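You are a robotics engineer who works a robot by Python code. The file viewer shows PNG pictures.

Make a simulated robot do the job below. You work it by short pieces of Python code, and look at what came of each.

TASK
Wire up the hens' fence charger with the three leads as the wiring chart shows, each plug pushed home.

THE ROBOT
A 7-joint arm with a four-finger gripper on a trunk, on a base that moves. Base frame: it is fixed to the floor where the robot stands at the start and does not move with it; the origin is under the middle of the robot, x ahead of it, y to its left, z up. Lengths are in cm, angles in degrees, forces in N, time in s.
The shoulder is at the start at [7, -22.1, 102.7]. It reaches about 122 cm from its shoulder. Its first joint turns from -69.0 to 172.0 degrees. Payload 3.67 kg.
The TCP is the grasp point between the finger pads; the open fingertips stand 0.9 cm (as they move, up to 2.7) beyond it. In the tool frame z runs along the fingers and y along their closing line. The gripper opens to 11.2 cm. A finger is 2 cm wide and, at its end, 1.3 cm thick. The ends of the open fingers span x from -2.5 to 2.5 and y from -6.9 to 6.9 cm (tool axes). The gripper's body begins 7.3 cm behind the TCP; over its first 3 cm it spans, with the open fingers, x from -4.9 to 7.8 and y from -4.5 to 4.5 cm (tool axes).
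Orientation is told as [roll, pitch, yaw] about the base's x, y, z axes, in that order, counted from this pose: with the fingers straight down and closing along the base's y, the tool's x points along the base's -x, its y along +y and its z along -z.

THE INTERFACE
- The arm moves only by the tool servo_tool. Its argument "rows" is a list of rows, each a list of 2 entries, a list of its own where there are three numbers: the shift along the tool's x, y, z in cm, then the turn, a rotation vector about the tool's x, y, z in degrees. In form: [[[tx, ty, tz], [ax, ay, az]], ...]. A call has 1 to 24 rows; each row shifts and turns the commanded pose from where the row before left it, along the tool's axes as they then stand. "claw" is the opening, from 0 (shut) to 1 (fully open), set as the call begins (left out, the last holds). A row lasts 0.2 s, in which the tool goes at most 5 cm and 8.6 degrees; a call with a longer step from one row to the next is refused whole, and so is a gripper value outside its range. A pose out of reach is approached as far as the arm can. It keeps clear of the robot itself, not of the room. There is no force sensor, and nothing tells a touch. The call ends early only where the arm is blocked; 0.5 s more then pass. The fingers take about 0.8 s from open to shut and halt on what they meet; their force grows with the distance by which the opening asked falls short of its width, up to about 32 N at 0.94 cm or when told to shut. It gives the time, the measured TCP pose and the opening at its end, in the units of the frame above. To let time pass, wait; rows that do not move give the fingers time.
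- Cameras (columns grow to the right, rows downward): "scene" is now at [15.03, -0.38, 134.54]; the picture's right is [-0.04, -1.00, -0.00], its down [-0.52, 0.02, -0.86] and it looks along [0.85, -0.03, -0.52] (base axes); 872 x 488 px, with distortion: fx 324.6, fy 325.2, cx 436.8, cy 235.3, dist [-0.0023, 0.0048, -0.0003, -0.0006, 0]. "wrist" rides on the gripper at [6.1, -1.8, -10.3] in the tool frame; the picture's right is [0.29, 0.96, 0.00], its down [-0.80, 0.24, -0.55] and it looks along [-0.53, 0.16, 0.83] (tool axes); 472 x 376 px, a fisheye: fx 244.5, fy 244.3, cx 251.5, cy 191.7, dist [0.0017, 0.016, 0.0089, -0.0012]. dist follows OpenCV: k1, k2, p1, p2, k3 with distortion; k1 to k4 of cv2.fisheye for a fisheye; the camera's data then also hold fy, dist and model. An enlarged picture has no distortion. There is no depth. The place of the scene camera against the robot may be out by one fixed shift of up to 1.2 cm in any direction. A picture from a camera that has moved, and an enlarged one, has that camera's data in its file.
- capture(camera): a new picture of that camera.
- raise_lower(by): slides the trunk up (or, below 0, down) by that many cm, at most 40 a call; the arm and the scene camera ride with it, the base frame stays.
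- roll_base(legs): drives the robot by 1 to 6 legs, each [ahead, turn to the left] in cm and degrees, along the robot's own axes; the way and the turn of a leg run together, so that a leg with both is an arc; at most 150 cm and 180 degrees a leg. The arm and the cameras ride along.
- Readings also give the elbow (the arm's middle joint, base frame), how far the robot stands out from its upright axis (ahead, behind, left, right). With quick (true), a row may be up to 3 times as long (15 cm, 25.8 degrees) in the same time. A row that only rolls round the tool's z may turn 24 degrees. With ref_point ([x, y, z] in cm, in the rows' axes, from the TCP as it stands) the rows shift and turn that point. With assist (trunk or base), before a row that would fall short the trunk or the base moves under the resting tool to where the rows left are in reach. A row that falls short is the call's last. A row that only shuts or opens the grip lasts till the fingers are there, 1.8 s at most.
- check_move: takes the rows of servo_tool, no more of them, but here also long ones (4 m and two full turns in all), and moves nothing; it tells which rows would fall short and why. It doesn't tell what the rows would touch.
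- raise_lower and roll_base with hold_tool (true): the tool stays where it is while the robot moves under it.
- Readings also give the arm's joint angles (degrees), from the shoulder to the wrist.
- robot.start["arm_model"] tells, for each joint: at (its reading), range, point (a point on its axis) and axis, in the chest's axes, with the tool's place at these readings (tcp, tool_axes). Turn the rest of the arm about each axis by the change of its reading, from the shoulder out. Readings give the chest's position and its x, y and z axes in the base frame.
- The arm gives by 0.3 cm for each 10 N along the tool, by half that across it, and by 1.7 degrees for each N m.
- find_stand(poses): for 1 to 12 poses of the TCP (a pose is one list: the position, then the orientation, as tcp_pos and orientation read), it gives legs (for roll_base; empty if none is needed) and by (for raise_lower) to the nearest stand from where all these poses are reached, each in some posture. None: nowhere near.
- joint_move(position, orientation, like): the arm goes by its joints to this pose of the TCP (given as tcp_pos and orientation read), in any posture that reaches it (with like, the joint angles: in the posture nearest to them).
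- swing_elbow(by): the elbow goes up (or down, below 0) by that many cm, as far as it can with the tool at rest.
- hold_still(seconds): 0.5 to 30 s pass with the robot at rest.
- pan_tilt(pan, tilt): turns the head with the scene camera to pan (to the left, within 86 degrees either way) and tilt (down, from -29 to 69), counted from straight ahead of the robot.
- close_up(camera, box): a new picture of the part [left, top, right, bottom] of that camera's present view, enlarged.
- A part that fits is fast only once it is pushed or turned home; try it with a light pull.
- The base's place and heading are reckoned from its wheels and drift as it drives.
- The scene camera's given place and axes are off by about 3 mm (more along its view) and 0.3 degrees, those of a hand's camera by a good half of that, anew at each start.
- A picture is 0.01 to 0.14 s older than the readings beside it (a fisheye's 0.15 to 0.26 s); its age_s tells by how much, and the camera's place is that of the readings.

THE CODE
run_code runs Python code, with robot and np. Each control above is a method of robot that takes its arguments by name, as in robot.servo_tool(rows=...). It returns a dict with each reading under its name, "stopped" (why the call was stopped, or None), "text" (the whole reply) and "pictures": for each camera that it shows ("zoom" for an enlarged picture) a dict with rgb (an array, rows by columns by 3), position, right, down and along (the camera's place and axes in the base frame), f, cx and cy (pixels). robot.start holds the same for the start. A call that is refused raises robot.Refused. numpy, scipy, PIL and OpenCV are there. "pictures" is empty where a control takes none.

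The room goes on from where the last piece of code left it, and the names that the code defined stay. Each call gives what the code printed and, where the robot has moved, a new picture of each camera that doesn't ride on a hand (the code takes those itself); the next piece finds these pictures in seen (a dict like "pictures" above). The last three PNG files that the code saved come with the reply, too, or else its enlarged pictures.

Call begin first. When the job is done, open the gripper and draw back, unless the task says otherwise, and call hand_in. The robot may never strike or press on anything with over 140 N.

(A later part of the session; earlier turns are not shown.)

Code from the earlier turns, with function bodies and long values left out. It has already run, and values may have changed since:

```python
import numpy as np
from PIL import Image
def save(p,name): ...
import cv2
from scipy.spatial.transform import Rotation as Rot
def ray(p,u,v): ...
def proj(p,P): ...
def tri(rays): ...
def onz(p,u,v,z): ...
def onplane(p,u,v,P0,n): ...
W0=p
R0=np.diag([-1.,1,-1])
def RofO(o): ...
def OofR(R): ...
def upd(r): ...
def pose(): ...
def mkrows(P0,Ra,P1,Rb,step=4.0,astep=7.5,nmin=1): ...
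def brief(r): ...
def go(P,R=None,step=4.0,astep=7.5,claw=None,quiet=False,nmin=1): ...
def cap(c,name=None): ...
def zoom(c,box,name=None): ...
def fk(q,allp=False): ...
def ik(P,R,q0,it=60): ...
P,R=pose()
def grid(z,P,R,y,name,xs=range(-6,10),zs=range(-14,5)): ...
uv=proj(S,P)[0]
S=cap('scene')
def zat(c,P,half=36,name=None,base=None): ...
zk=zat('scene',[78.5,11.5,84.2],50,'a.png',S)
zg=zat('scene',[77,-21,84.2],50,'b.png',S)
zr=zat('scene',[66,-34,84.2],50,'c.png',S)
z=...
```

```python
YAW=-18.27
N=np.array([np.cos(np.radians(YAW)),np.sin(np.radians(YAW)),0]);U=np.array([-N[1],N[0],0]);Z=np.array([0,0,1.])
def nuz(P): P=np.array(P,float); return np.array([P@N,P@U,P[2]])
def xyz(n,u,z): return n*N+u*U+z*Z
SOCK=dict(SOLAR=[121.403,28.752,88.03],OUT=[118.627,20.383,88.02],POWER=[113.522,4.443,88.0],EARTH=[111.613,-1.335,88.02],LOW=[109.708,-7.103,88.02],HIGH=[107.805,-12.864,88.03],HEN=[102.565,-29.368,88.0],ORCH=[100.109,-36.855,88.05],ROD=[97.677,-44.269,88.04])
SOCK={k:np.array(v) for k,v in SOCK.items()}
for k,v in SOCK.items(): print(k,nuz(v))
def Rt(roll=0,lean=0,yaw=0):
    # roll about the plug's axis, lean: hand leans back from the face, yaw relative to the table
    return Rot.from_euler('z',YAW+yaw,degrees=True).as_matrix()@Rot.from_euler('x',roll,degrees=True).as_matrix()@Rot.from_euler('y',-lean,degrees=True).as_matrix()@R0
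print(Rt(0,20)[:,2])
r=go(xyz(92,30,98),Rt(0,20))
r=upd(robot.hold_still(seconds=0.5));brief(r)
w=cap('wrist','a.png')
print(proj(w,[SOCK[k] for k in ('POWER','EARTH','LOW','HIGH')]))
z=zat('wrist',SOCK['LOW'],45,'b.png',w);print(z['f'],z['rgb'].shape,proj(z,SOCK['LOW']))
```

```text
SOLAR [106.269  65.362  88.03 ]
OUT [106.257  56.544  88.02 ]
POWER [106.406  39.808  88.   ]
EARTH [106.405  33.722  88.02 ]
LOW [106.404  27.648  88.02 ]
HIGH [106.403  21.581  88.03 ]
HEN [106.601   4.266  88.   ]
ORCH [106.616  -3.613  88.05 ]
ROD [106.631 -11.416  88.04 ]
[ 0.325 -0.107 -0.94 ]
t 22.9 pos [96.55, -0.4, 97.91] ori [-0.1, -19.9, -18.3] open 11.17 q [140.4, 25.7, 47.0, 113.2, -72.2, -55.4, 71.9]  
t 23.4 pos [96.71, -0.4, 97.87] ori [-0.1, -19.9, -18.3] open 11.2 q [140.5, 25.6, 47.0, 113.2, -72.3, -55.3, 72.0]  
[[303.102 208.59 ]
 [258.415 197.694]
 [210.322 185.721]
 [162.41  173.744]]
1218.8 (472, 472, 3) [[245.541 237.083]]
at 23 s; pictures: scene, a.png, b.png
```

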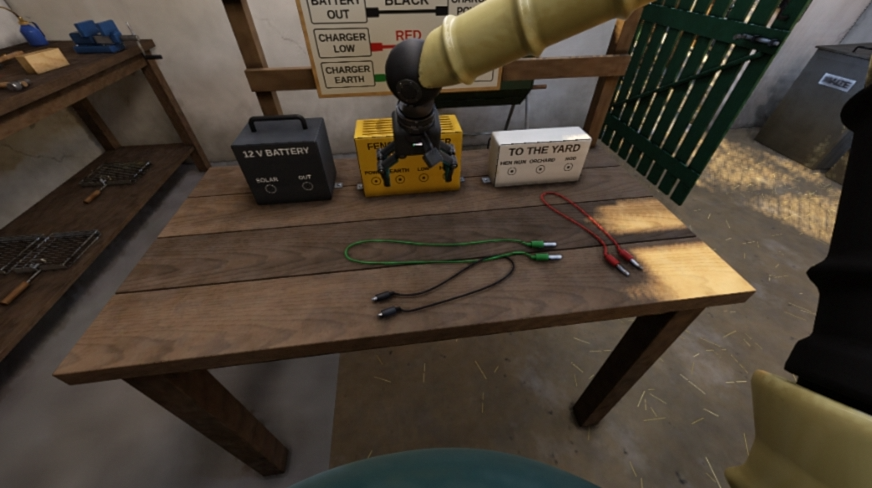

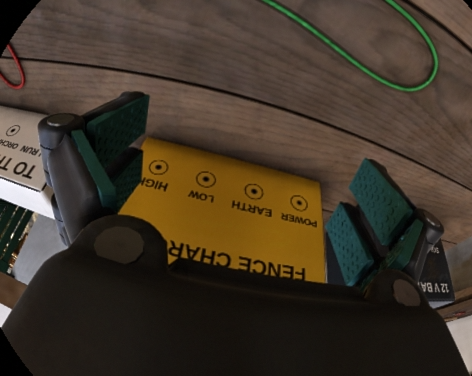

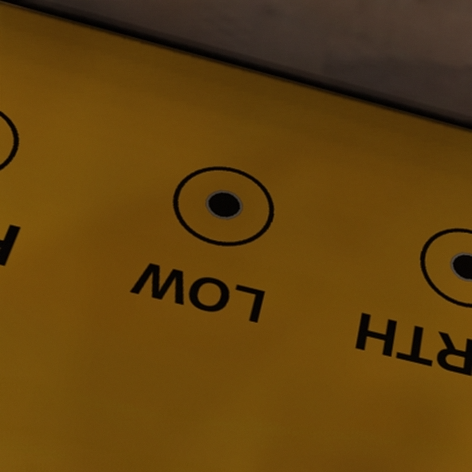

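```python
def rect(z,C,half=2.5,s=50,ax=None):
    a,b=ax if ax is not None else (-U,-Z)
    g=np.arange(-half*s,half*s+1)/s
    A,B=np.meshgrid(g,g)
    X=C+A[...,None]*a+B[...,None]*b
    uv=proj(z,X.reshape(-1,3)).reshape(A.shape+(2,)).astype(np.float32)
    return cv2.remap(z['rgb'],uv[...,0],uv[...,1],cv2.INTER_LINEAR,borderMode=cv2.BORDER_REPLICATE)
from scipy.optimize import least_squares
def findring(z,C,dark=True,half=2.8):
    s=50
    im=rect(z,C,half,s); g=im.astype(np.float32).mean(2)
    bg=cv2.medianBlur(g.astype(np.uint8),31).astype(np.float32)
    c=np.clip(((bg-g)/(bg+3)) if dark else (g-bg)/60.,0,1)
    best=None
    for rad in np.arange(1.0,1.32,0.03):
        k=int(1.5*s);yy,xx=np.mgrid[-k:k+1,-k:k+1];rr=np.hypot(xx,yy)/s
        T=np.exp(-((rr-rad)/0.06)**2).astype(np.float32);T/=T.sum()
        m=cv2.filter2D(c,-1,T,borderType=cv2.BORDER_CONSTANT)
        i=np.unravel_index(m.argmax(),m.shape)
        if best is None or m[i]>best[0]: best=(m[i],i[1],i[0],rad)
    sc,x0,y0,rad=best
    yy,xx=np.mgrid[:c.shape[0],:c.shape[1]]
    sel=(np.abs(np.hypot(xx-x0,yy-y0)/s-rad)<0.14)&(c>0.2)
    if sel.sum()<50: return None
    wv=c[sel]
    f=least_squares(lambda p:wv*(np.hypot(xx[sel]-p[0],yy[sel]-p[1])-p[2]),[x0,y0,rad*s]).x
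    X=C+(f[0]/s-half)*(-U)+(f[1]/s-half)*(-Z)
    vis=im.copy();cv2.circle(vis,(int(f[0]),int(f[1])),int(f[2]),(0,255,0),1);cv2.circle(vis,(int(f[0]),int(f[1])),2,(0,255,0),-1)
    return dict(X=X,uv=proj(z,X)[0],rad=f[2]/s,score=float(sc),vis=vis)
OBS=[]
def cam(z): return {k:v for k,v in z.items() if k!='rgb'}
def obs(c,names,half=40,out=None):
    base=cap(c);res=[]
    for k in names:
        u,v=proj(base,SOCK[k])[0];H,W=base['rgb'].shape[:2]
        if not(20<u<W-20 and 20<v<H-20): continue
        z=zat(c,SOCK[k],half,None,base)
        f=findring(z,SOCK[k],dark=k not in('OUT','SOLAR'))
        if f is None: print(k,'none');continue
        print(c,k,nuz(f['X']),round(f['rad'],3),round(f['score'],2))
        OBS.append(dict(c=c,k=k,cam=cam(z),uv=f['uv'],score=f['score'],rad=f['rad'],pose=pose()))
        res.append(cv2.resize(f['vis'],(140,140),interpolation=cv2.INTER_AREA))
    if out is not None: out+=res
    return res
def sheet(ims,name,n=8):
    ims=list(ims)
    while len(ims)%n: ims.append(np.zeros_like(ims[0]))
    Image.fromarray(np.vstack([np.hstack(ims[i:i+n]) for i in range(0,len(ims),n)])).save(name)
def settle(t=0.6,quiet=True):
    r=upd(robot.hold_still(seconds=t))
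    if not quiet: brief(r)
    return r
V=[]
obs('wrist',['POWER','EARTH','LOW'],out=V)
for P_,R_ in [(xyz(97,33,90),Rt(0,40)),(xyz(96,40,92),Rt(0,30,-35)),(xyz(96,26,92),Rt(0,30,30)),(xyz(99,33,93),Rt(0,12,0))]:
    go(P_,R_);settle(quiet=False);obs('wrist',['POWER','EARTH','LOW'],out=V)
sheet(V,'a.png',6)
```

```text
wrist POWER [106.406  39.266  87.275] 1.144 0.68
wrist EARTH [106.405  33.099  87.258] 1.143 0.69
wrist LOW [106.404  26.951  87.242] 1.148 0.69
t 24.6 pos [102.49, 1.12, 90.13] ori [0.3, -39.9, -18.7] open 11.2 q [136.9, 16.2, 39.3, 116.8, -109.6, -44.3, 106.5]  
t 25.2 pos [102.4, 0.87, 90.19] ori [0.4, -40.0, -18.7] open 11.2 q [137.0, 16.4, 39.2, 116.8, -109.6, -44.3, 106.4]  
wrist POWER [106.406  39.319  87.034] 1.138 0.69
wrist EARTH [106.405  33.189  87.031] 1.136 0.69
wrist LOW [106.404  27.083  87.029] 1.14 0.69
t 26.8 pos [103.66, 7.95, 91.9] ori [-0.3, -29.9, -52.9] open 11.16 q [134.5, 4.6, 46.1, 102.1, -76.7, -63.3, 116.1]  
t 27.4 pos [103.63, 8.0, 91.93] ori [-0.3, -29.9, -52.9] open 11.16 q [134.5, 4.7, 46.0, 102.2, -76.8, -63.2, 116.1]  
wrist POWER [106.406  39.845  86.883] 1.142 0.7
wrist EARTH [106.405  33.691  86.879] 1.142 0.7
wrist LOW [106.404  27.541  86.872] 1.147 0.69
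t 30.4 pos [99.2, -5.19, 92.11] ori [-0.1, -30.4, 11.7] open 11.21 q [134.6, 35.5, 43.6, 115.7, -86.0, -38.0, 44.8]  
t 31.0 pos [99.22, -5.24, 92.08] ori [-0.1, -30.4, 11.7] open 11.16 q [134.6, 35.5, 43.6, 115.7, -86.0, -38.0, 44.7]  
wrist POWER [106.406  38.834  87.294] 1.126 0.68
wrist EARTH [106.405  32.762  87.272] 1.126 0.7
wrist LOW [106.404  26.701  87.251] 1.132 0.7
t 32.5 pos [104.41, 0.21, 92.92] ori [0.0, -11.8, -18.5] open 11.16 q [130.9, 19.6, 47.5, 98.7, -63.3, -57.9, 61.4]  
t 33.1 pos [104.43, 0.22, 92.91] ori [-0.1, -11.9, -18.3] open 11.19 q [131.0, 19.7, 47.4, 98.8, -63.4, -57.8, 61.4]  
wrist POWER [106.406  39.388  87.381] 1.131 0.69
wrist EARTH [106.405  33.291  87.361] 1.129 0.7
wrist LOW [106.404  27.209  87.343] 1.132 0.69
at 33 s; pictures: scene, a.png
```

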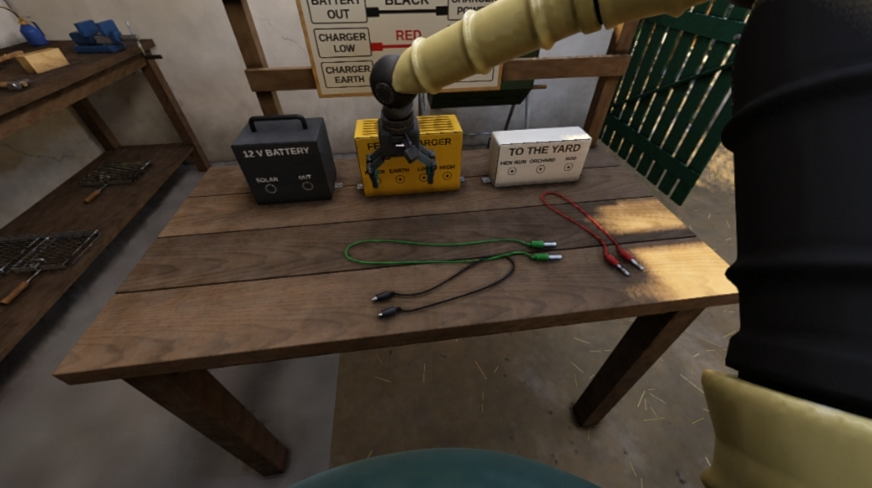

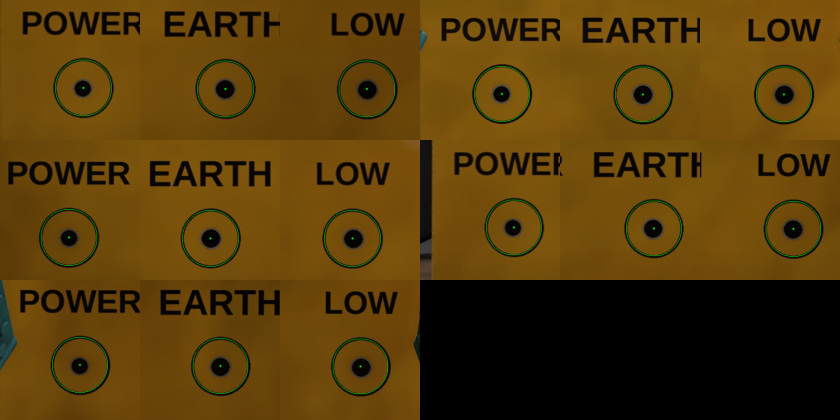

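```python
for k in ('POWER','EARTH','LOW'):
    X,res=tri([ray(o['cam'],*o['uv']) for o in OBS if o['k']==k]);print(k,nuz(X),np.round(res,2))
d=np.array([tri([ray(o['cam'],*o['uv']) for o in OBS if o['k']==k])[0]-SOCK[k] for k in ('POWER','EARTH','LOW')]).mean(0);print(d)
SOCK={k:v+d for k,v in SOCK.items()}
V=[]
go(xyz(93,45,95),Rt(0,25,0),quiet=True)
for P_,R_ in [(xyz(95,52,92),Rt(0,25,25)),(xyz(97,57,92),Rt(0,15,0)),(xyz(96,58,92),Rt(0,25,-25)),(xyz(95,52,95),Rt(30,10,0))]:
    go(P_,R_);settle();obs('wrist',['OUT'],out=V)
go(xyz(92,20,98),Rt(0,20,0),quiet=True)
for P_,R_ in [(xyz(96,2,91),Rt(0,30,-30)),(xyz(99,3,92),Rt(0,10,0)),(xyz(96,-4,91),Rt(0,35,0)),(xyz(96,-12,92),Rt(0,25,30)),(xyz(99,-10,92),Rt(0,10,0))]:
    go(P_,R_);settle();obs('wrist',['HEN','ORCH','ROD'],out=V)
sheet(V,'a.png',6)
```

```text
POWER [107.131  39.675  86.719] [0.06 0.08 0.2  0.14 0.1 ]
EARTH [107.122  33.318  86.709] [0.06 0.09 0.19 0.14 0.08]
LOW [107.098  26.984  86.709] [0.06 0.09 0.19 0.13 0.05]
[ 0.55  -0.603 -1.301]
t 35.8 pos [106.33, 19.38, 92.08] ori [-0.6, -25.3, 6.7] open 11.2 q [130.7, 7.2, 52.5, 101.6, -75.8, -43.5, 61.1]  
wrist OUT [106.969  56.575  86.952] 1.156 0.89
t 38.5 pos [110.02, 23.7, 91.78] ori [-0.2, -14.7, -18.0] open 11.17 q [126.8, -2.1, 54.2, 85.7, -60.9, -58.7, 72.5]  
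wrist OUT [106.969  56.687  86.787] 1.174 0.86
t 41.1 pos [109.51, 25.19, 92.07] ori [-0.1, -25.0, -43.2] open 11.17 q [133.6, -11.7, 47.3, 86.1, -61.0, -59.0, 102.5]  
wrist OUT [106.969  56.872  86.842] 1.167 0.87
t 43.5 pos [106.31, 19.43, 94.99] ori [30.2, -8.9, -23.5] open 11.17 q [122.6, 18.7, 61.3, 99.8, -59.8, -39.0, 70.7]  
wrist OUT [106.969  56.842  86.718] 1.167 0.88
t 48.8 pos [91.88, -28.14, 91.14] ori [-0.6, -30.0, -47.9] open 11.2 q [144.0, 40.7, 27.5, 115.7, -95.2, -56.4, 94.0]  
wrist HEN [107.313   3.316  86.654] 1.186 0.76
wrist ORCH [107.328  -4.961  86.647] 1.188 0.75
wrist ROD [107.343 -13.218  86.646] 1.187 0.72
t 50.9 pos [94.87, -28.31, 92.14] ori [0.3, -10.1, -18.1] open 11.14 q [136.6, 44.9, 36.9, 101.6, -67.7, -61.9, 39.6]  
wrist HEN [107.313   3.485  86.538] 1.204 0.76
wrist ORCH [107.328  -4.95   86.489] 1.212 0.49
wrist ROD [107.343 -10.324  85.566] 0.992 0.14
t 52.9 pos [89.79, -33.98, 90.97] ori [-0.1, -34.7, -18.0] open 11.14 q [146.9, 59.1, 26.8, 117.4, -101.7, -46.3, 57.0]  
wrist HEN [107.313   3.634  86.576] 1.189 0.75
wrist ORCH [107.328  -4.669  86.543] 1.192 0.75
wrist ROD [107.343 -12.926  86.506] 1.175 0.51
t 55.0 pos [87.39, -41.63, 92.06] ori [0.0, -25.5, 11.9] open 11.14 q [145.8, 66.5, 30.4, 103.8, -70.1, -54.5, -5.6]  
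wrist HEN [107.313   3.626  86.655] 1.178 0.72
wrist ORCH [107.328  -4.59   86.634] 1.182 0.75
wrist ROD [107.343 -12.802  86.615] 1.184 0.76
t 57.1 pos [90.9, -40.5, 91.93] ori [0.2, -9.7, -18.3] open 11.2 q [141.8, 50.3, 27.5, 96.6, -64.8, -62.1, 26.0]  
wrist HEN [107.313   6.121  87.567] 0.998 0.16
wrist ORCH [107.328  -4.631  86.438] 1.209 0.76
wrist ROD [107.343 -13.033  86.39 ] 1.211 0.77
at 58 s; pictures: scene, a.png
```

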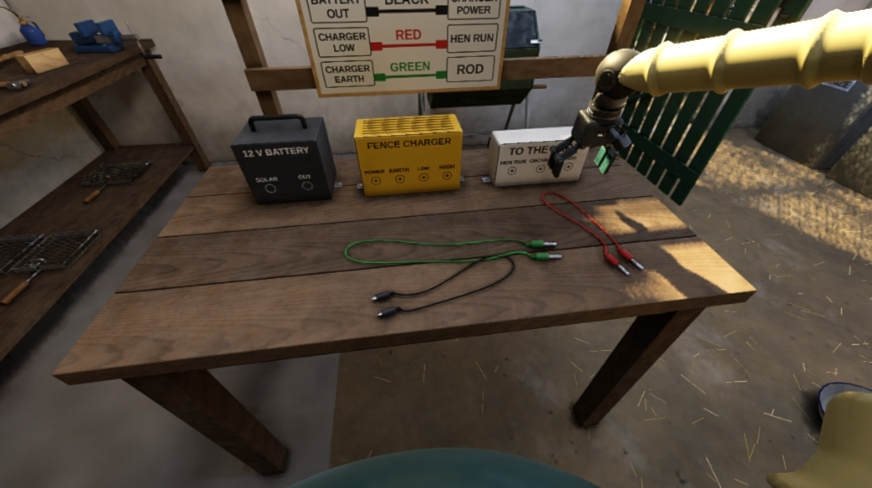

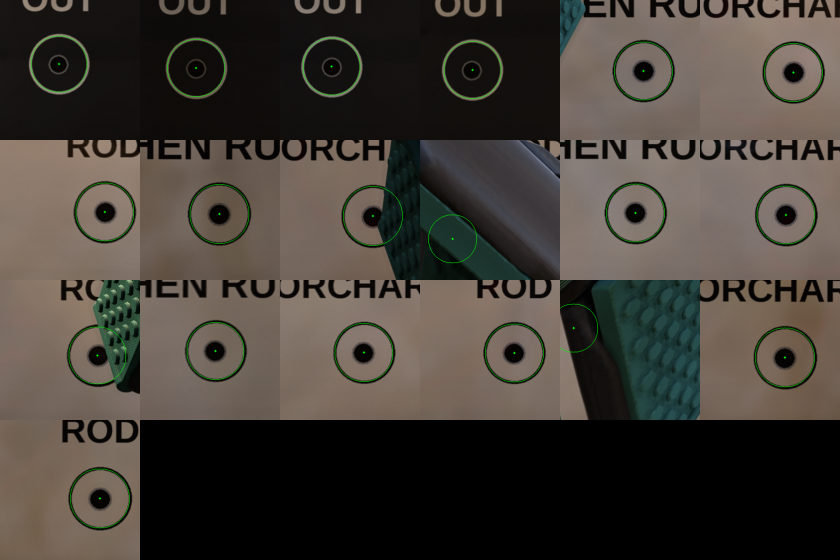

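```python
def Rv(yaw,lean=0): return Rt(0,lean,yaw-YAW)
RP=np.array([68,-34.5,82.8])
WZ=[]
go([80,-36,96],Rv(-18),quiet=True)
for yw in (-18,-100,-178):
    R_=Rv(yw)
    r=go(RP+np.array([0,0,9])+R_[:,0]*3,R_);settle(quiet=False)
    w=cap('wrist');z=zat('wrist',RP,75,None,w);WZ.append(z)
print(r['text'])
for i,z in enumerate(WZ): save(z,'abc'[i]+'.png')
```

```text
t 60.4 pos [65.12, -33.66, 91.93] ori [-0.1, -0.2, -17.9] open 11.15 q [170.9, 83.1, 19.9, 126.2, -78.3, -94.4, 38.6]  
t 61.0 pos [65.07, -33.68, 91.94] ori [-0.1, 0.1, -18.0] open 11.15 q [170.7, 82.8, 19.9, 126.1, -78.2, -94.3, 38.6]  
t 63.7 pos [68.55, -31.46, 91.9] ori [-0.2, -0.2, -100.4] open 11.15 q [154.6, 77.2, 33.7, 124.7, -76.3, -90.0, 123.6]  
t 64.3 pos [68.64, -31.43, 91.84] ori [-0.2, -0.2, -100.3] open 11.15 q [154.7, 77.4, 33.7, 124.8, -76.3, -90.0, 123.5]  
t 67.5 pos [71.03, -34.38, 91.87] ori [-0.2, 0.2, -177.8] open 11.2 q [167.5, 33.9, -9.1, 119.7, -42.0, -48.5, 172.3]  
t 68.1 pos [71.03, -34.38, 91.82] ori [-0.2, 0.1, -177.6] open 11.2 q [167.5, 33.8, -9.2, 119.8, -41.9, -48.3, 172.1]  
clock: 67.5
tcp_pos: [71.03, -34.38, 91.87]
orientation: [-0.2, 0.2, -177.8]
opening: 11.2
joint angles: [167.5, 33.9, -9.1, 119.7, -42.0, -48.5, 172.3]
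elbow: [33.1, -28.83, 143.8]
joints allow a turn about the tool's z of: [70.0, -360.0]
trunk travel left (down, up): [-47.6, 36.4]
robot x, y, heading: [30.25, 27.16, -17.8]
stands out: [64.8, 28.0, 30.0, 60.4]
chest position: [30.39, 26.68, 102.78]
chest axes: [[0.9526, -0.3041, 0.0001], [0.3041, 0.9526, 0.0006], [-0.0003, -0.0005, 1.0]]
head pan, tilt: [-8.0, 42.0]
at 68 s; pictures: scene, a.png, b.png, c.png
```

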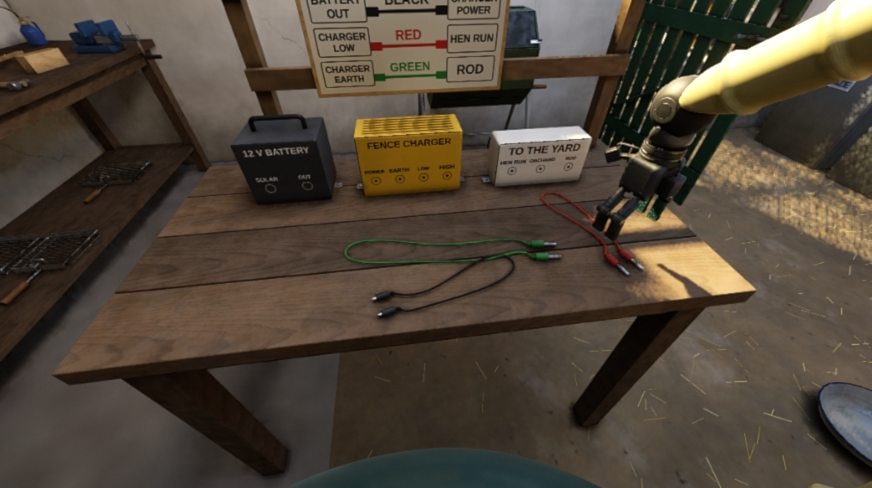

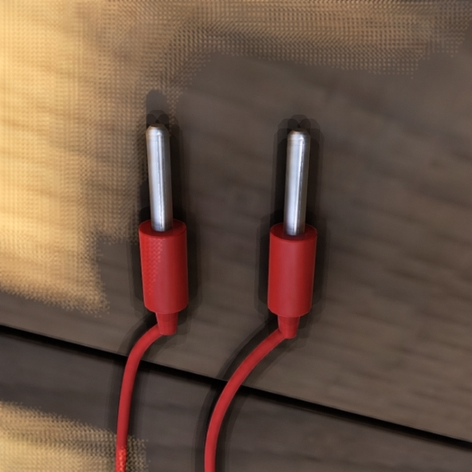

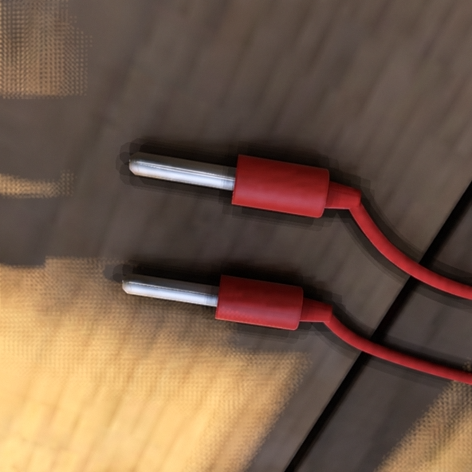

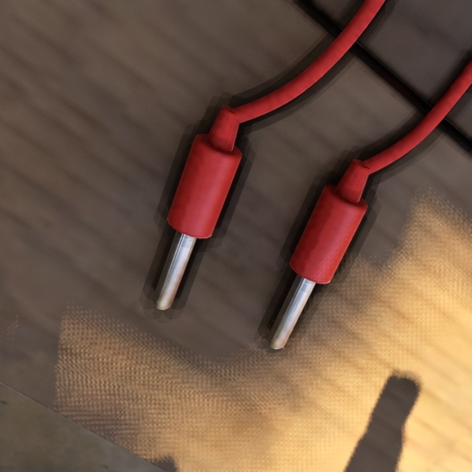

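```python
PT=dict(rRc=[(164,267),(260,303),(329,235)],rRt=[(154,127),(123,286),(276,347)],rLc=[(292,270),(281,186),(204,187)],rLt=[(299,131),(129,163),(162,307)])
for k,l in PT.items():
    print(k,*tri([ray(z,*uv) for z,uv in zip(WZ,l)]))
    for z,uv in zip(WZ,l): OBS.append(dict(c='wrist',k=k,cam=cam(z),uv=np.array(uv,float),score=1,rad=None))
V=[]
obs('scene',['SOLAR','OUT','POWER','EARTH','LOW','HIGH','HEN','ORCH','ROD'],half=36,out=V)
sheet(V,'a.png',5)
for k,uv in dict(rLt=(381,299),rRt=(504,249),rLc=(243,180),rRc=(364,137)).items(): OBS.append(dict(c='scene',k=k,cam=cam(zr),uv=np.array(uv,float),score=1,rad=None))
def corr(p,dt,dr):
    # dt, dr in the camera's own axes
    A=np.stack([p['right'],p['down'],p['along']],1);B=A@Rot.from_rotvec(np.radians(dr)).as_matrix()
    q=dict(p);q['position']=p['position']+A@dt;q['right'],q['down'],q['along']=B.T;return q
def BA():
    O=[o for o in OBS if o['score']>0.6 or (o['c']=='scene' and o['score']>0.3)]
    ks=sorted({o['k'] for o in O if o['c']=='wrist'});O=[o for o in O if o['k'] in ks]
    vid={};
    for o in O: o['v']=vid.setdefault((o['c'],)+tuple(o['cam']['position']),len(vid))
    X0=np.array([tri([ray(o['cam'],*o['uv']) for o in O if o['k']==k and o['c']=='wrist'])[0] for k in ks])
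    def unp(x): return x[:6],x[6:12],x[12:12+3*len(ks)].reshape(-1,3),x[12+3*len(ks):].reshape(-1,6)
    def f(x):
        w,s,X,vv=unp(x);res=[w[:3]/0.18,w[3:]/0.18,s[:3]/1.0,s[3:]/0.3,(vv[:,:3]/0.07).ravel(),(vv[:,3:]/0.1).ravel()]
        for o in O:
            c=(w if o['c']=='wrist' else s)+vv[o['v']]
            q=corr(o['cam'],c[:3],c[3:]);P=X[ks.index(o['k'])]
            dep=(P-q['position'])@q['along']
            res.append((proj(q,P)[0]-o['uv'])*dep/q['f']/(0.015 if o['rad'] and o['c']=='wrist' else 0.04))
        return np.concatenate(res)
    sol=least_squares(f,np.r_[np.zeros(12),X0.ravel(),np.zeros(6*len(vid))])
    w,s,X,vv=unp(sol.x);sd=np.sqrt(np.diag(np.linalg.inv(sol.jac.T@sol.jac)))
    print('cost',2*sol.cost,len(sol.fun)-len(sol.x),'wrist',w,sd[:6],'\nscene',s,sd[6:12],'view rms',vv.std(0))
    for i,k in enumerate(ks): print(k,X[i],nuz(X[i]),sd[12+3*i:15+3*i])
    return w,s,dict(zip(ks,X))
CW,CS,XP=BA()
```

```text
rRc [ 68.906 -36.955  82.003] [0.10775680985641875, 0.13725556389464172, 0.039148300317130874]
rRt [ 64.443 -36.78   82.042] [0.11626933414986992, 0.15383334627454595, 0.04523924658571548]
rLc [ 69.11  -32.866  81.989] [0.10222419235322579, 0.14039702923583874, 0.06426189998289601]
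rLt [ 64.646 -32.673  81.986] [0.12342995182217632, 0.18487572648065442, 0.09372909291452881]
scene SOLAR [106.981  65.719  87.523] 1.136 0.9
scene OUT [106.969  56.838  87.56 ] 1.135 0.9
scene POWER [107.118  39.871  87.521] 1.137 0.67
scene EARTH [107.117  33.758  87.54 ] 1.136 0.67
scene LOW [107.116  27.631  87.563] 1.141 0.67
scene HIGH [107.115  21.511  87.584] 1.132 0.68
scene HEN [107.313   3.979  87.517] 1.134 0.69
scene ORCH [107.328  -3.942  87.533] 1.138 0.68
scene ROD [107.343 -11.863  87.562] 1.137 0.68
cost 55.35058288638629 73 wrist [ 0.011  0.357  0.289 -0.006  0.011 -0.037] [0.07  0.087 0.091 0.109 0.137 0.121] 
scene [ 0.342  0.355 -0.768 -0.088  0.038  0.148] [0.305 0.361 0.149 0.246 0.191 0.105] view rms [0.055 0.05  0.035 0.042 0.044 0.024]
EARTH [112.209  -1.85   87.093] [107.133  33.42   87.093] [0.081 0.059 0.107]
HEN [102.718 -30.355  87.137] [107.056   3.377  87.137] [0.08  0.063 0.108]
LOW [110.254  -7.753  87.092] [107.126  27.201  87.092] [0.081 0.063 0.107]
ORCH [100.204 -37.98   87.129] [107.059  -4.652  87.129] [0.077 0.062 0.107]
OUT [119.586  20.381  87.084] [107.168  56.843  87.084] [0.148 0.062 0.119]
POWER [114.161   4.072  87.102] [107.13   39.656  87.102] [0.088 0.06  0.108]
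ROD [ 97.695 -45.583  87.125] [107.06  -12.658  87.125] [0.087 0.067 0.113]
rLc [ 69.07  -32.937  83.034] [75.914 -9.623 83.034] [0.057 0.055 0.187]
rLt [ 64.862 -32.751  83.062] [ 71.86  -10.766  83.062] [0.059 0.056 0.183]
rRc [ 68.869 -36.816  83.015] [ 76.939 -13.37   83.015] [0.057 0.065 0.196]
rRt [ 64.676 -36.63   83.104] [ 72.899 -14.508  83.104] [0.059 0.062 0.19 ]
at 68 s; pictures: a.png
```

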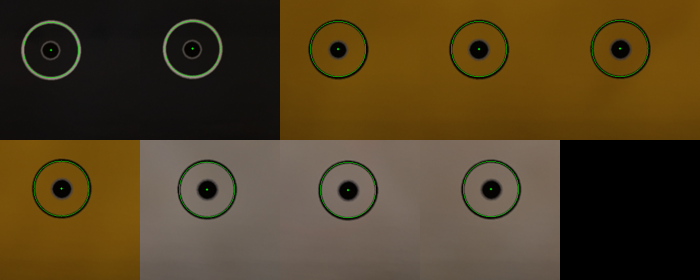

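```python
for k in SOCK:
    if k in XP: SOCK[k]=XP[k].copy()
def cw(z): return corr(z,CW[:3],CW[3:])
def cs(z): return corr(z,CS[:3],CS[3:])
go([68,-24,92],Rv(-170),claw=0.2);settle()
go([68,-24,86.0],Rv(-170));settle(quiet=False)
z0=pose()[0][2];L=[]
for i in range(1,15):
    r=upd(robot.servo_tool(rows=[[[0,0,0.1],[0,0,0]],[[0,0,0],[0,0,0]],[[0,0,0],[0,0,0]]]))
    lag=r['tcp_pos'][2]-(z0-0.1*i);L.append(lag)
    print(i,r['tcp_pos'],r['orientation'],r['opening'],round(lag,2),r['stopped'])
    if r['stopped'] or (len(L)>2 and min(L[-2:])-np.median(L[:3])>0.15): break
```

```text
t 69.9 pos [68.0, -23.99, 92.14] ori [-0.1, 0.1, -170.4] open 2.21 q [169.7, 18.3, -10.9, 131.6, -26.2, -37.1, 159.6]  
t 71.6 pos [67.91, -24.1, 85.9] ori [0.2, -0.1, -169.8] open 2.21 q [161.2, 12.4, -14.2, 132.9, -15.9, -26.5, 149.0]  
t 72.2 pos [67.91, -24.08, 85.92] ori [0.2, -0.1, -169.8] open 2.21 q [161.2, 12.3, -14.2, 132.9, -15.9, -26.5, 149.0]  
1 [67.91, -24.13, 85.88] [0.2, -0.1, -169.8] 2.21 0.06 None
2 [67.94, -23.98, 85.69] [0.2, -0.1, -169.8] 2.21 -0.03 None
3 [67.9, -24.05, 85.61] [0.2, -0.1, -169.8] 2.21 -0.01 None
4 [67.88, -24.08, 85.48] [0.2, -0.1, -169.8] 2.21 -0.04 None
5 [68.07, -24.24, 85.53] [0.2, -0.1, -169.8] 2.21 0.11 None
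6 [68.01, -24.14, 85.38] [0.2, -0.1, -169.8] 2.21 0.06 None
7 [68.08, -24.05, 85.25] [0.2, -0.1, -169.8] 2.21 0.03 None
8 [68.04, -24.08, 85.2] [0.2, -0.1, -169.8] 2.21 0.08 None
9 [67.91, -24.02, 85.06] [0.2, -0.1, -169.8] 2.21 0.04 None
10 [67.9, -24.06, 84.98] [0.2, -0.1, -169.8] 2.21 0.06 None
11 [68.0, -24.08, 84.95] [0.2, -0.1, -169.8] 2.21 0.13 None
12 [67.9, -24.12, 84.71] [0.2, 0.0, -169.8] 2.21 -0.01 None
13 [67.9, -24.13, 84.71] [0.1, 0.0, -169.8] 2.21 0.09 None
14 [67.9, -24.13, 84.7] [0.0, 0.0, -169.9] 2.21 0.18 None
at 83 s; pictures: scene
```

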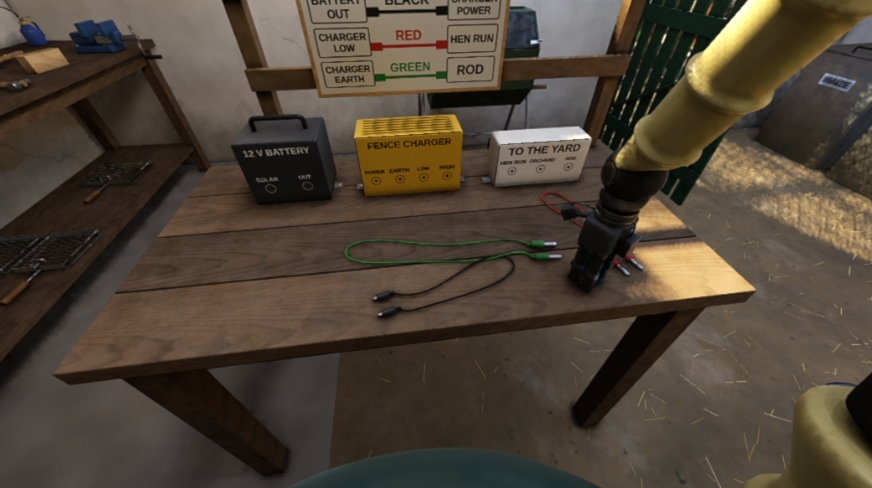

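```python
r=upd(robot.servo_tool(rows=[[[0,0,0.1],[0,0,0]],[[0,0,0],[0,0,0]],[[0,0,0],[0,0,0]]]));brief(r)
zt=zat('scene',pose()[0]+np.array([0,0,-1.5]),40,'a.png')
r=upd(robot.servo_tool(rows=[[[0,0,-0.5],[0,0,0]],[[0,0,0],[0,0,0]],[[0,0,0],[0,0,0]]]));brief(r)
r=upd(robot.servo_tool(rows=[[[0,0,-3],[0,0,0]],[[0,0,-3],[0,0,0]],[[0,0,0],[0,0,0]]]));brief(r)
settle()
P,R=pose()
zf=zat('wrist',P+R@np.array([0,0,1.5]),70)
def mark(z,pts_,name=None,col=(255,255,0),im=None,sc=2):
    if im is None: im=cv2.resize(z['rgb'],None,fx=sc,fy=sc,interpolation=cv2.INTER_CUBIC)
    for u,v in proj(z,pts_):
        cv2.drawMarker(im,(int(round((u+.5)*sc-.5)),int(round((v+.5)*sc-.5))),col,cv2.MARKER_CROSS,9,1)
    if name: Image.fromarray(im).save(name)
    return im
FP=[P+R@np.array([x,y,2.35]) for x in(-2.45,-0.5,0.5,2.45) for y in(-1.105,1.105)]
im=mark(zf,FP,None,(255,0,0));mark(cw(zf),FP,'b.png',(255,255,0),im)
```

```text
t 83.8 pos [67.89, -24.13, 84.7] ori [0.0, 0.0, -169.9] open 2.21 q [159.6, 12.2, -14.4, 132.9, -14.7, -24.9, 147.7]  
t 84.5 pos [68.02, -24.09, 84.9] ori [0.1, -0.3, -169.9] open 2.21 q [159.8, 11.9, -14.4, 132.9, -14.6, -25.1, 147.7]  
t 85.4 pos [68.05, -24.27, 90.84] ori [0.1, -0.2, -169.9] open 2.21 q [166.1, 9.4, -15.3, 131.7, -10.0, -32.7, 143.4]
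at 86 s; pictures: scene, a.png, b.png
```

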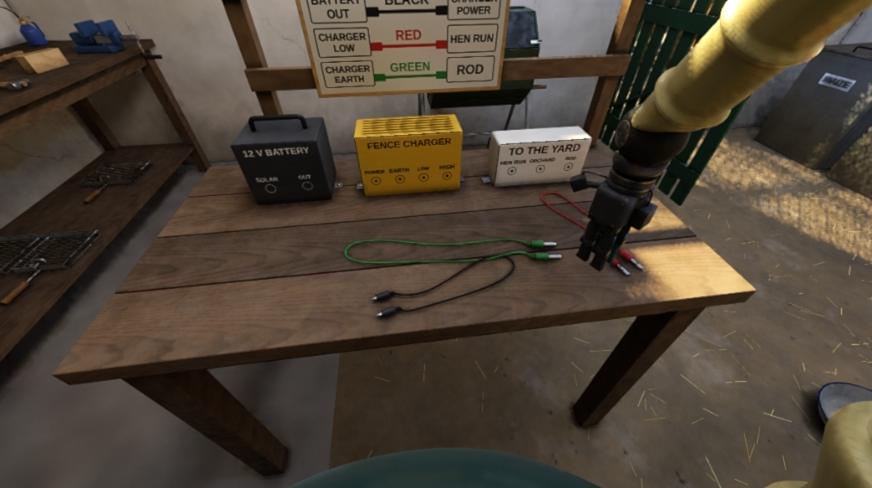

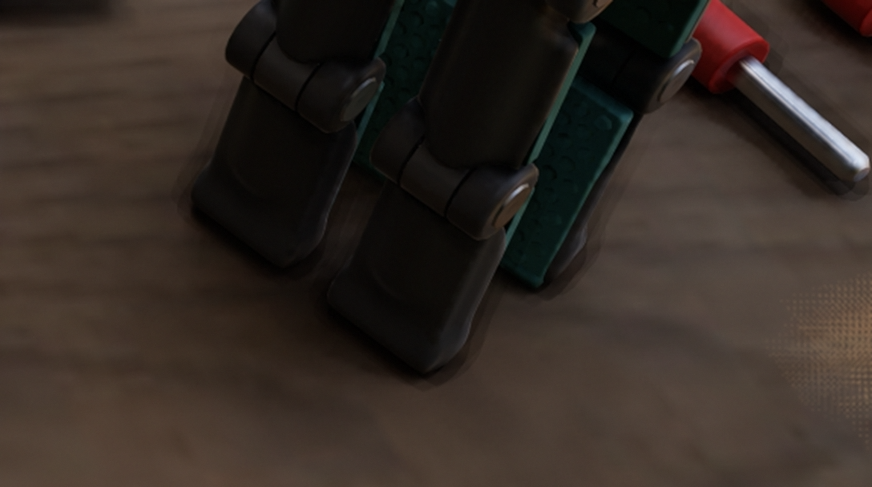

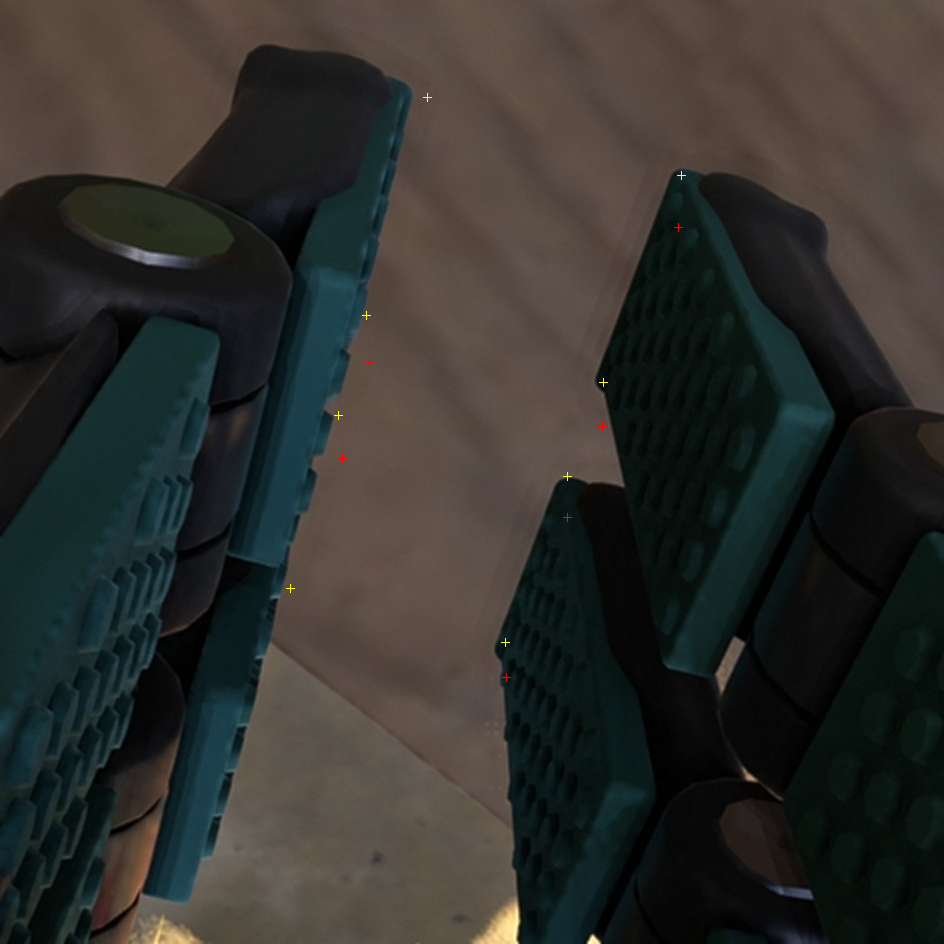

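```python
ZT=82.35; ZAX=83.03; ZTOUCH=84.72
EST={'P':pose()[0],'R':pose()[1]}
def blend(g):
    P,R=pose()
    EST['P']=EST['P']+g*(P-EST['P'])
    EST['R']=Rot.from_rotvec(g*Rot.from_matrix(R@EST['R'].T).as_rotvec()).as_matrix()@EST['R']
def mv(P=None,R=None,step=3.0,astep=7.0,claw=None,g=0.35,wait=2,quiet=False,nmin=1):
    P=EST['P'].copy() if P is None else np.array(P,float)
    R=EST['R'].copy() if R is None else np.array(R,float)
    rows=mkrows(EST['P'],EST['R'],P,R,step,astep,nmin)+[[[0,0,0],[0,0,0]]]*wait
    for i in range(0,len(rows),24):
        kw={} if claw is None else {'claw':float(claw)}
        r=upd(robot.servo_tool(rows=rows[i:i+24],**kw))
        if r['stopped']:
            print('STOPPED',r['text']);EST['P'],EST['R']=pose();return r
    EST['P'],EST['R']=P,R
    Pm,Rm=pose();e=Pm-P;ea=np.degrees(Rot.from_matrix(Rm@R.T).as_rotvec())
    if not quiet: print('t',r['clock'],'nuz',nuz(Pm).round(2),'err nuz',nuz(e).round(2),'aerr',nuz(ea).round(1),'open',r['opening'],'q',r['joint angles'])
    blend(g)
    return r
def topview(z,C,hd,half=6,s=60,zp=None):
    # picture up = plug heading
    a=np.array([np.cos(np.radians(hd)),np.sin(np.radians(hd)),0]);l=np.array([-a[1],a[0],0])
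    return rect(z,np.array(C,float),half,s,(-l,-a))
def footprint(im,op,xfront,off=0,half=6,s=60):
    # picture centre = centre of the body's front face; xfront: where that lies on the tool's x
    im=im.copy();c=half*s
    for x0,x1 in((-2.5,-.45),(.45,2.5)):
        for sg in(-1,1):
            y0=off+sg*op/2;y1=y0+sg*1.3
            cv2.rectangle(im,(int(c-y0*s),int(c+(x0-xfront)*s)),(int(c-y1*s),int(c+(x1-xfront)*s)),(255,255,0),1)
    cv2.line(im,(c,0),(c,2*c),(0,255,255),1)
    for k in range(-half,half+1): cv2.line(im,(c-5-20*(k==0),c+k*s),(c+5+20*(k==0),c+k*s),(0,255,255),1)
    return im
d=XP['rRt']-XP['rRc'];hd=np.degrees(np.arctan2(d[1],d[0]));d/=np.linalg.norm(d);print(hd)
F=XP['rRc']+d*1.4;F[2]=ZAX
ims=[footprint(topview(cw(z),F,hd),3.4,-3.3,0.45) for z in (WZ[0],WZ[2])]
Image.fromarray(np.hstack(ims)).save('a.png')
```

```text
177.459955662727
at 86 s; pictures: a.png
```

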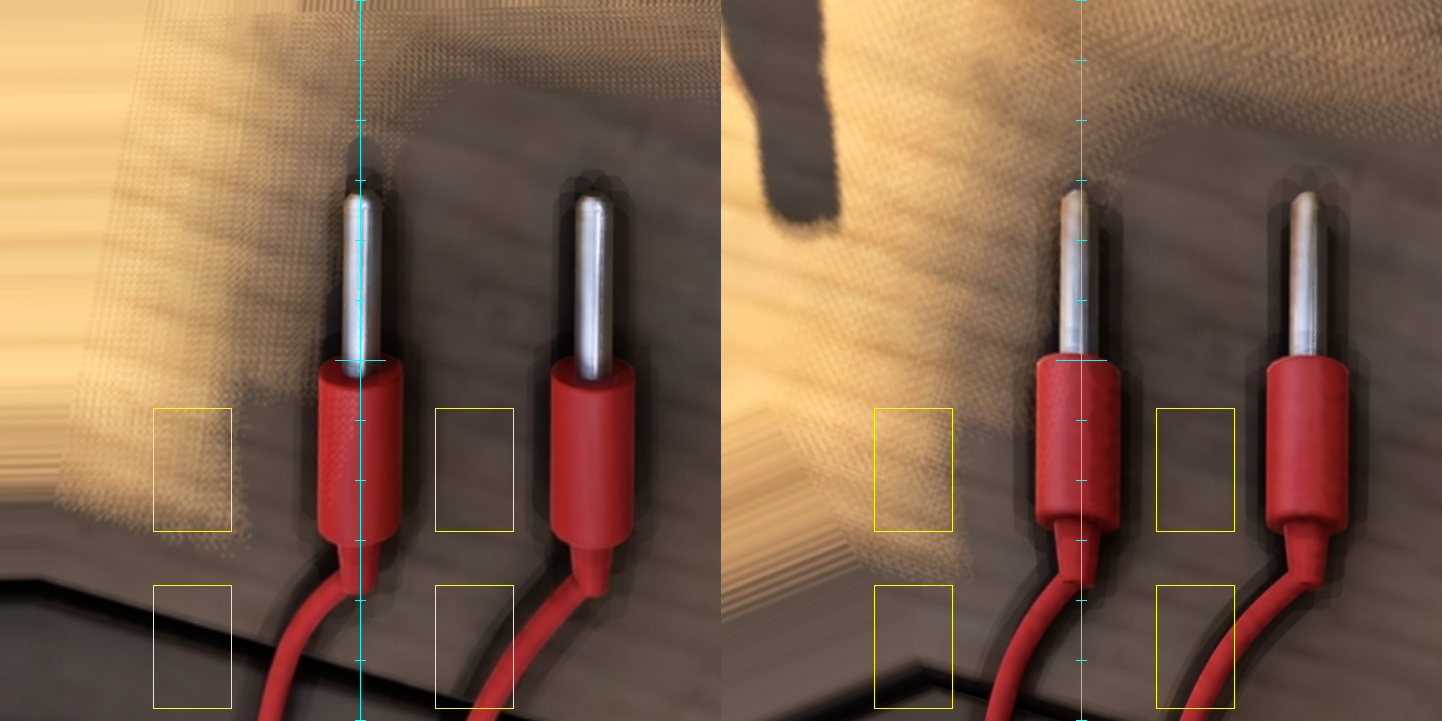

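```python
def hv(hd): return np.array([np.cos(np.radians(hd)),np.sin(np.radians(hd)),0]),np.array([-np.sin(np.radians(hd)),np.cos(np.radians(hd)),0])
a,l=hv(hd);F=F-0.17*a
def gpose(F,hd,xf,off,dz):
    a,l=hv(hd);P=F+xf*a+off*l;P[2]=ZTOUCH+dz;return P
def wz(Pt=(-1.5,0,2),half=75):
    # wrist zoom about a point given in tool axes; camera data corrected, and re-based on the pose estimate
    P,R=pose();z=cw(zat('wrist',P+R@np.array(Pt,float),half))
    t=dict(z);t['position']=R.T@(z['position']-P)
    for k in('right','down','along'): t[k]=R.T@z[k]
    return z,t
mv(gpose(F,hd,-3.2,0.5,6),Rv(hd),claw=0.265)
mv(gpose(F,hd,-3.2,0.5,2.0),Rv(hd),wait=4)
z,t=wz((-2,0,3.5),70)
print(cam(t))
im=footprint(topview(z,F,hd),2.95,-3.2,0.5)
Image.fromarray(np.hstack([im,cv2.resize(z['rgb'],(721,721))])).save('a.png')
```

```text
t 87.9 nuz [ 78.85 -13.27  90.76] err nuz [-0.12  0.05  0.04] aerr [ 0.1 -0.4  0.2] open 3.0 q [160.0, 15.1, -22.8, 117.7, -8.3, -37.9, 144.5]
t 89.3 nuz [ 79.04 -13.12  86.78] err nuz [0.07 0.19 0.06] aerr [ 0.1 -0.4  0.2] open 3.0 q [156.4, 16.2, -22.4, 118.5, -8.3, -33.4, 144.6]
{'position': array([  5.518,  -1.725, -10.455]), 'right': array([0.288, 0.958, 0.001]), 'down': array([-0.798,  0.24 , -0.553]), 'along': array([-0.53 ,  0.159,  0.833]), 'f': 779.0, 'cx': 262.1, 'cy': 285.7, 'age_s': 0.203}
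at 89 s; pictures: scene, a.png
```

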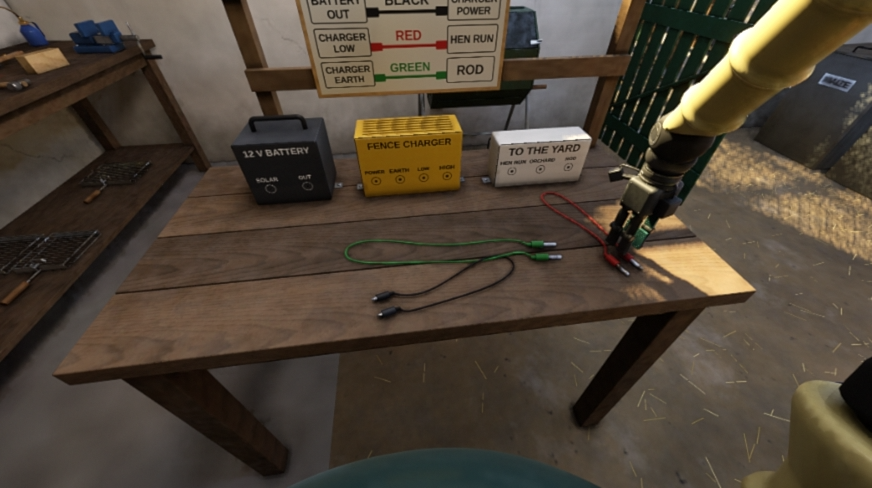

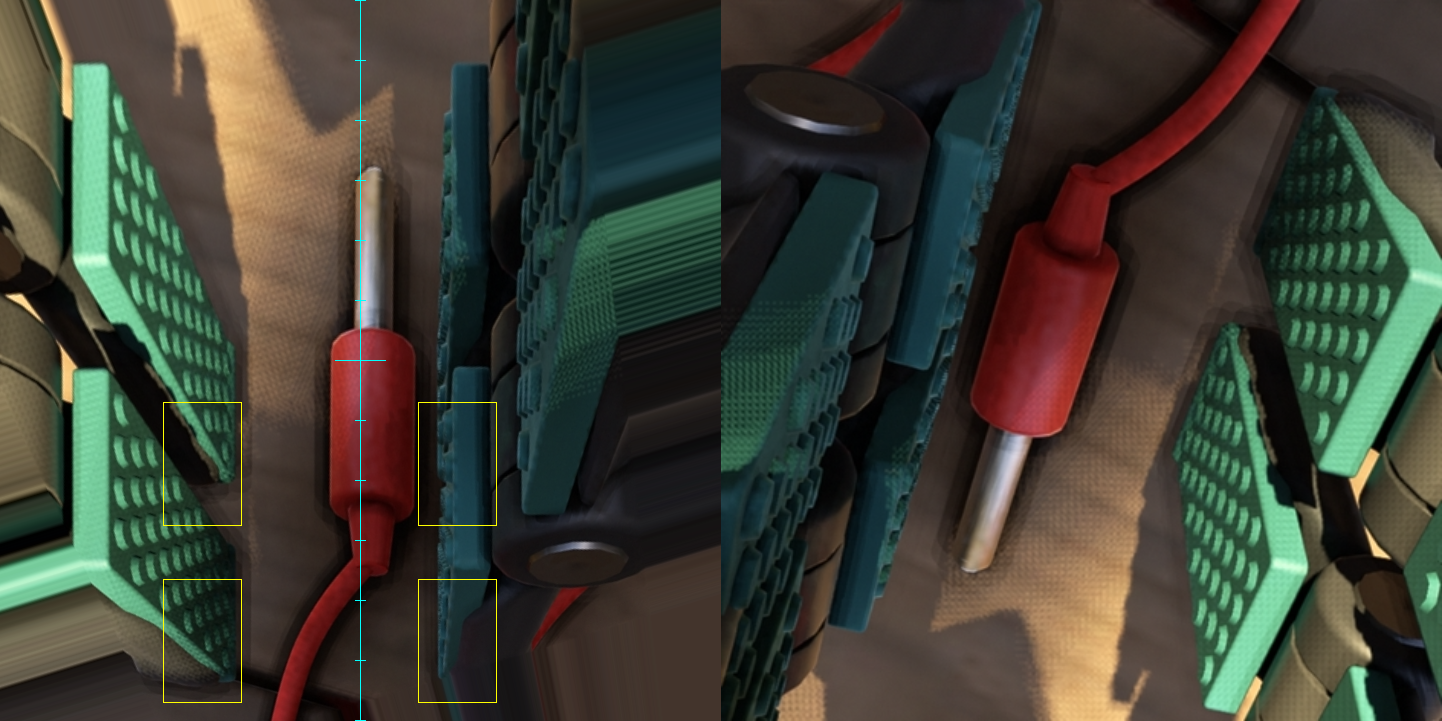

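```python
# fixed wrist camera in tool axes
p=W0;Ps=np.array(robot.start['tcp_pos']);Rs=RofO(robot.start['orientation'])
TC=dict(position=Rs.T@(p['position']-Ps),right=Rs.T@p['right'],down=Rs.T@p['down'],along=Rs.T@p['along'])
TC=cw(TC);print(TC)
def wz(Pt=(-1.5,0,2),half=75):
    b=dict(cam(W0));b.update(TC);u,v=proj(b,Pt)[0]
    z=zoom('wrist',[u-half,v-half,u+half,v+half])
    t=dict(z);t.update(TC);return cw(z),t
def toolview(t,zp,op=None,half=6,s=60,x0=-1.5):
    im=rect(t,np.array([x0,0,zp],float),half,s,(np.array([0,-1.,0]),np.array([1.,0,0]))).copy();c=half*s
    cv2.line(im,(c,0),(c,2*c),(0,255,255),1)
    for k in range(-7,5):
        y=int(c+(k-x0)*s);cv2.line(im,(c-6,y),(c+6,y),(0,255,255),1);cv2.putText(im,str(k),(c+130,y+4),0,0.45,(0,255,255),1)
    if op:
        for xa,xb in((-2.5,-.45),(.45,2.5)):
            for sg in(-1,1): cv2.rectangle(im,(int(c-sg*op/2*s),int(c+(xa-x0)*s)),(int(c-sg*(op/2+1.3)*s),int(c+(xb-x0)*s)),(255,255,0),1)
    return im
def cyl(t,im,Fc,d,L,rad,col,sc):
    d=np.array(d,float);d/=np.linalg.norm(d);e1=np.cross(d,[0,0,1.]);e1/=np.linalg.norm(e1);e2=np.cross(d,e1)
    th=np.linspace(0,2*np.pi,48);C=np.cos(th)[:,None]*e1*rad+np.sin(th)[:,None]*e2*rad
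    uv=(proj(t,np.vstack([Fc+C,Fc+d*L+C]))+.5)*sc-.5
    h=cv2.convexHull((uv*16).astype(np.int32));cv2.polylines(im,[h],True,col,1,cv2.LINE_AA,4)
DIM=dict(b=dict(L=2.7,r=0.69,pl=2.85,pr=0.305),k=dict(L=2.55,r=0.69,pl=0.88,pr=0.25))
def drawplug(t,Fc,d,kind='b',sc=1.5275,im=None):
    D=DIM[kind];Fc=np.array(Fc,float)
    if im is None: im=cv2.resize(t['rgb'],None,fx=sc,fy=sc,interpolation=cv2.INTER_CUBIC)
    cyl(t,im,Fc,d,-D['L'],D['r'],(255,255,0),sc);cyl(t,im,Fc,d,D['pl'],D['pr'],(0,255,255),sc);return im
def side(*ims):
    h=max(i.shape[0] for i in ims);return np.hstack([np.pad(i,((0,h-i.shape[0]),(0,0),(0,0))) for i in ims])
def out(name,*ims): Image.fromarray(side(*ims)).save(name)
mv(gpose(F,hd,-3.2,0.4,0.9),wait=4)
z,t=wz((-2,0,2.5),70)
zp=EST['P'][2]-ZAX
out('a.png',toolview(t,zp,3.0),drawplug(t,[-3.2,-0.5,zp],[-1,0,0]))
```

```text
{'position': array([  5.615,  -1.687, -10.297]), 'right': array([ 0.289,  0.958, -0.003]), 'down': array([-0.798,  0.239, -0.554]), 'along': array([-0.53 ,  0.162,  0.833])}
t 90.9 nuz [ 78.87 -13.24  85.79] err nuz [-0.08 -0.02  0.17] aerr [ 0.1 -0.3  0.2] open 3.0 q [155.4, 16.5, -22.4, 118.7, -8.1, -32.2, 144.3]
at 91 s; pictures: scene, a.png
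```

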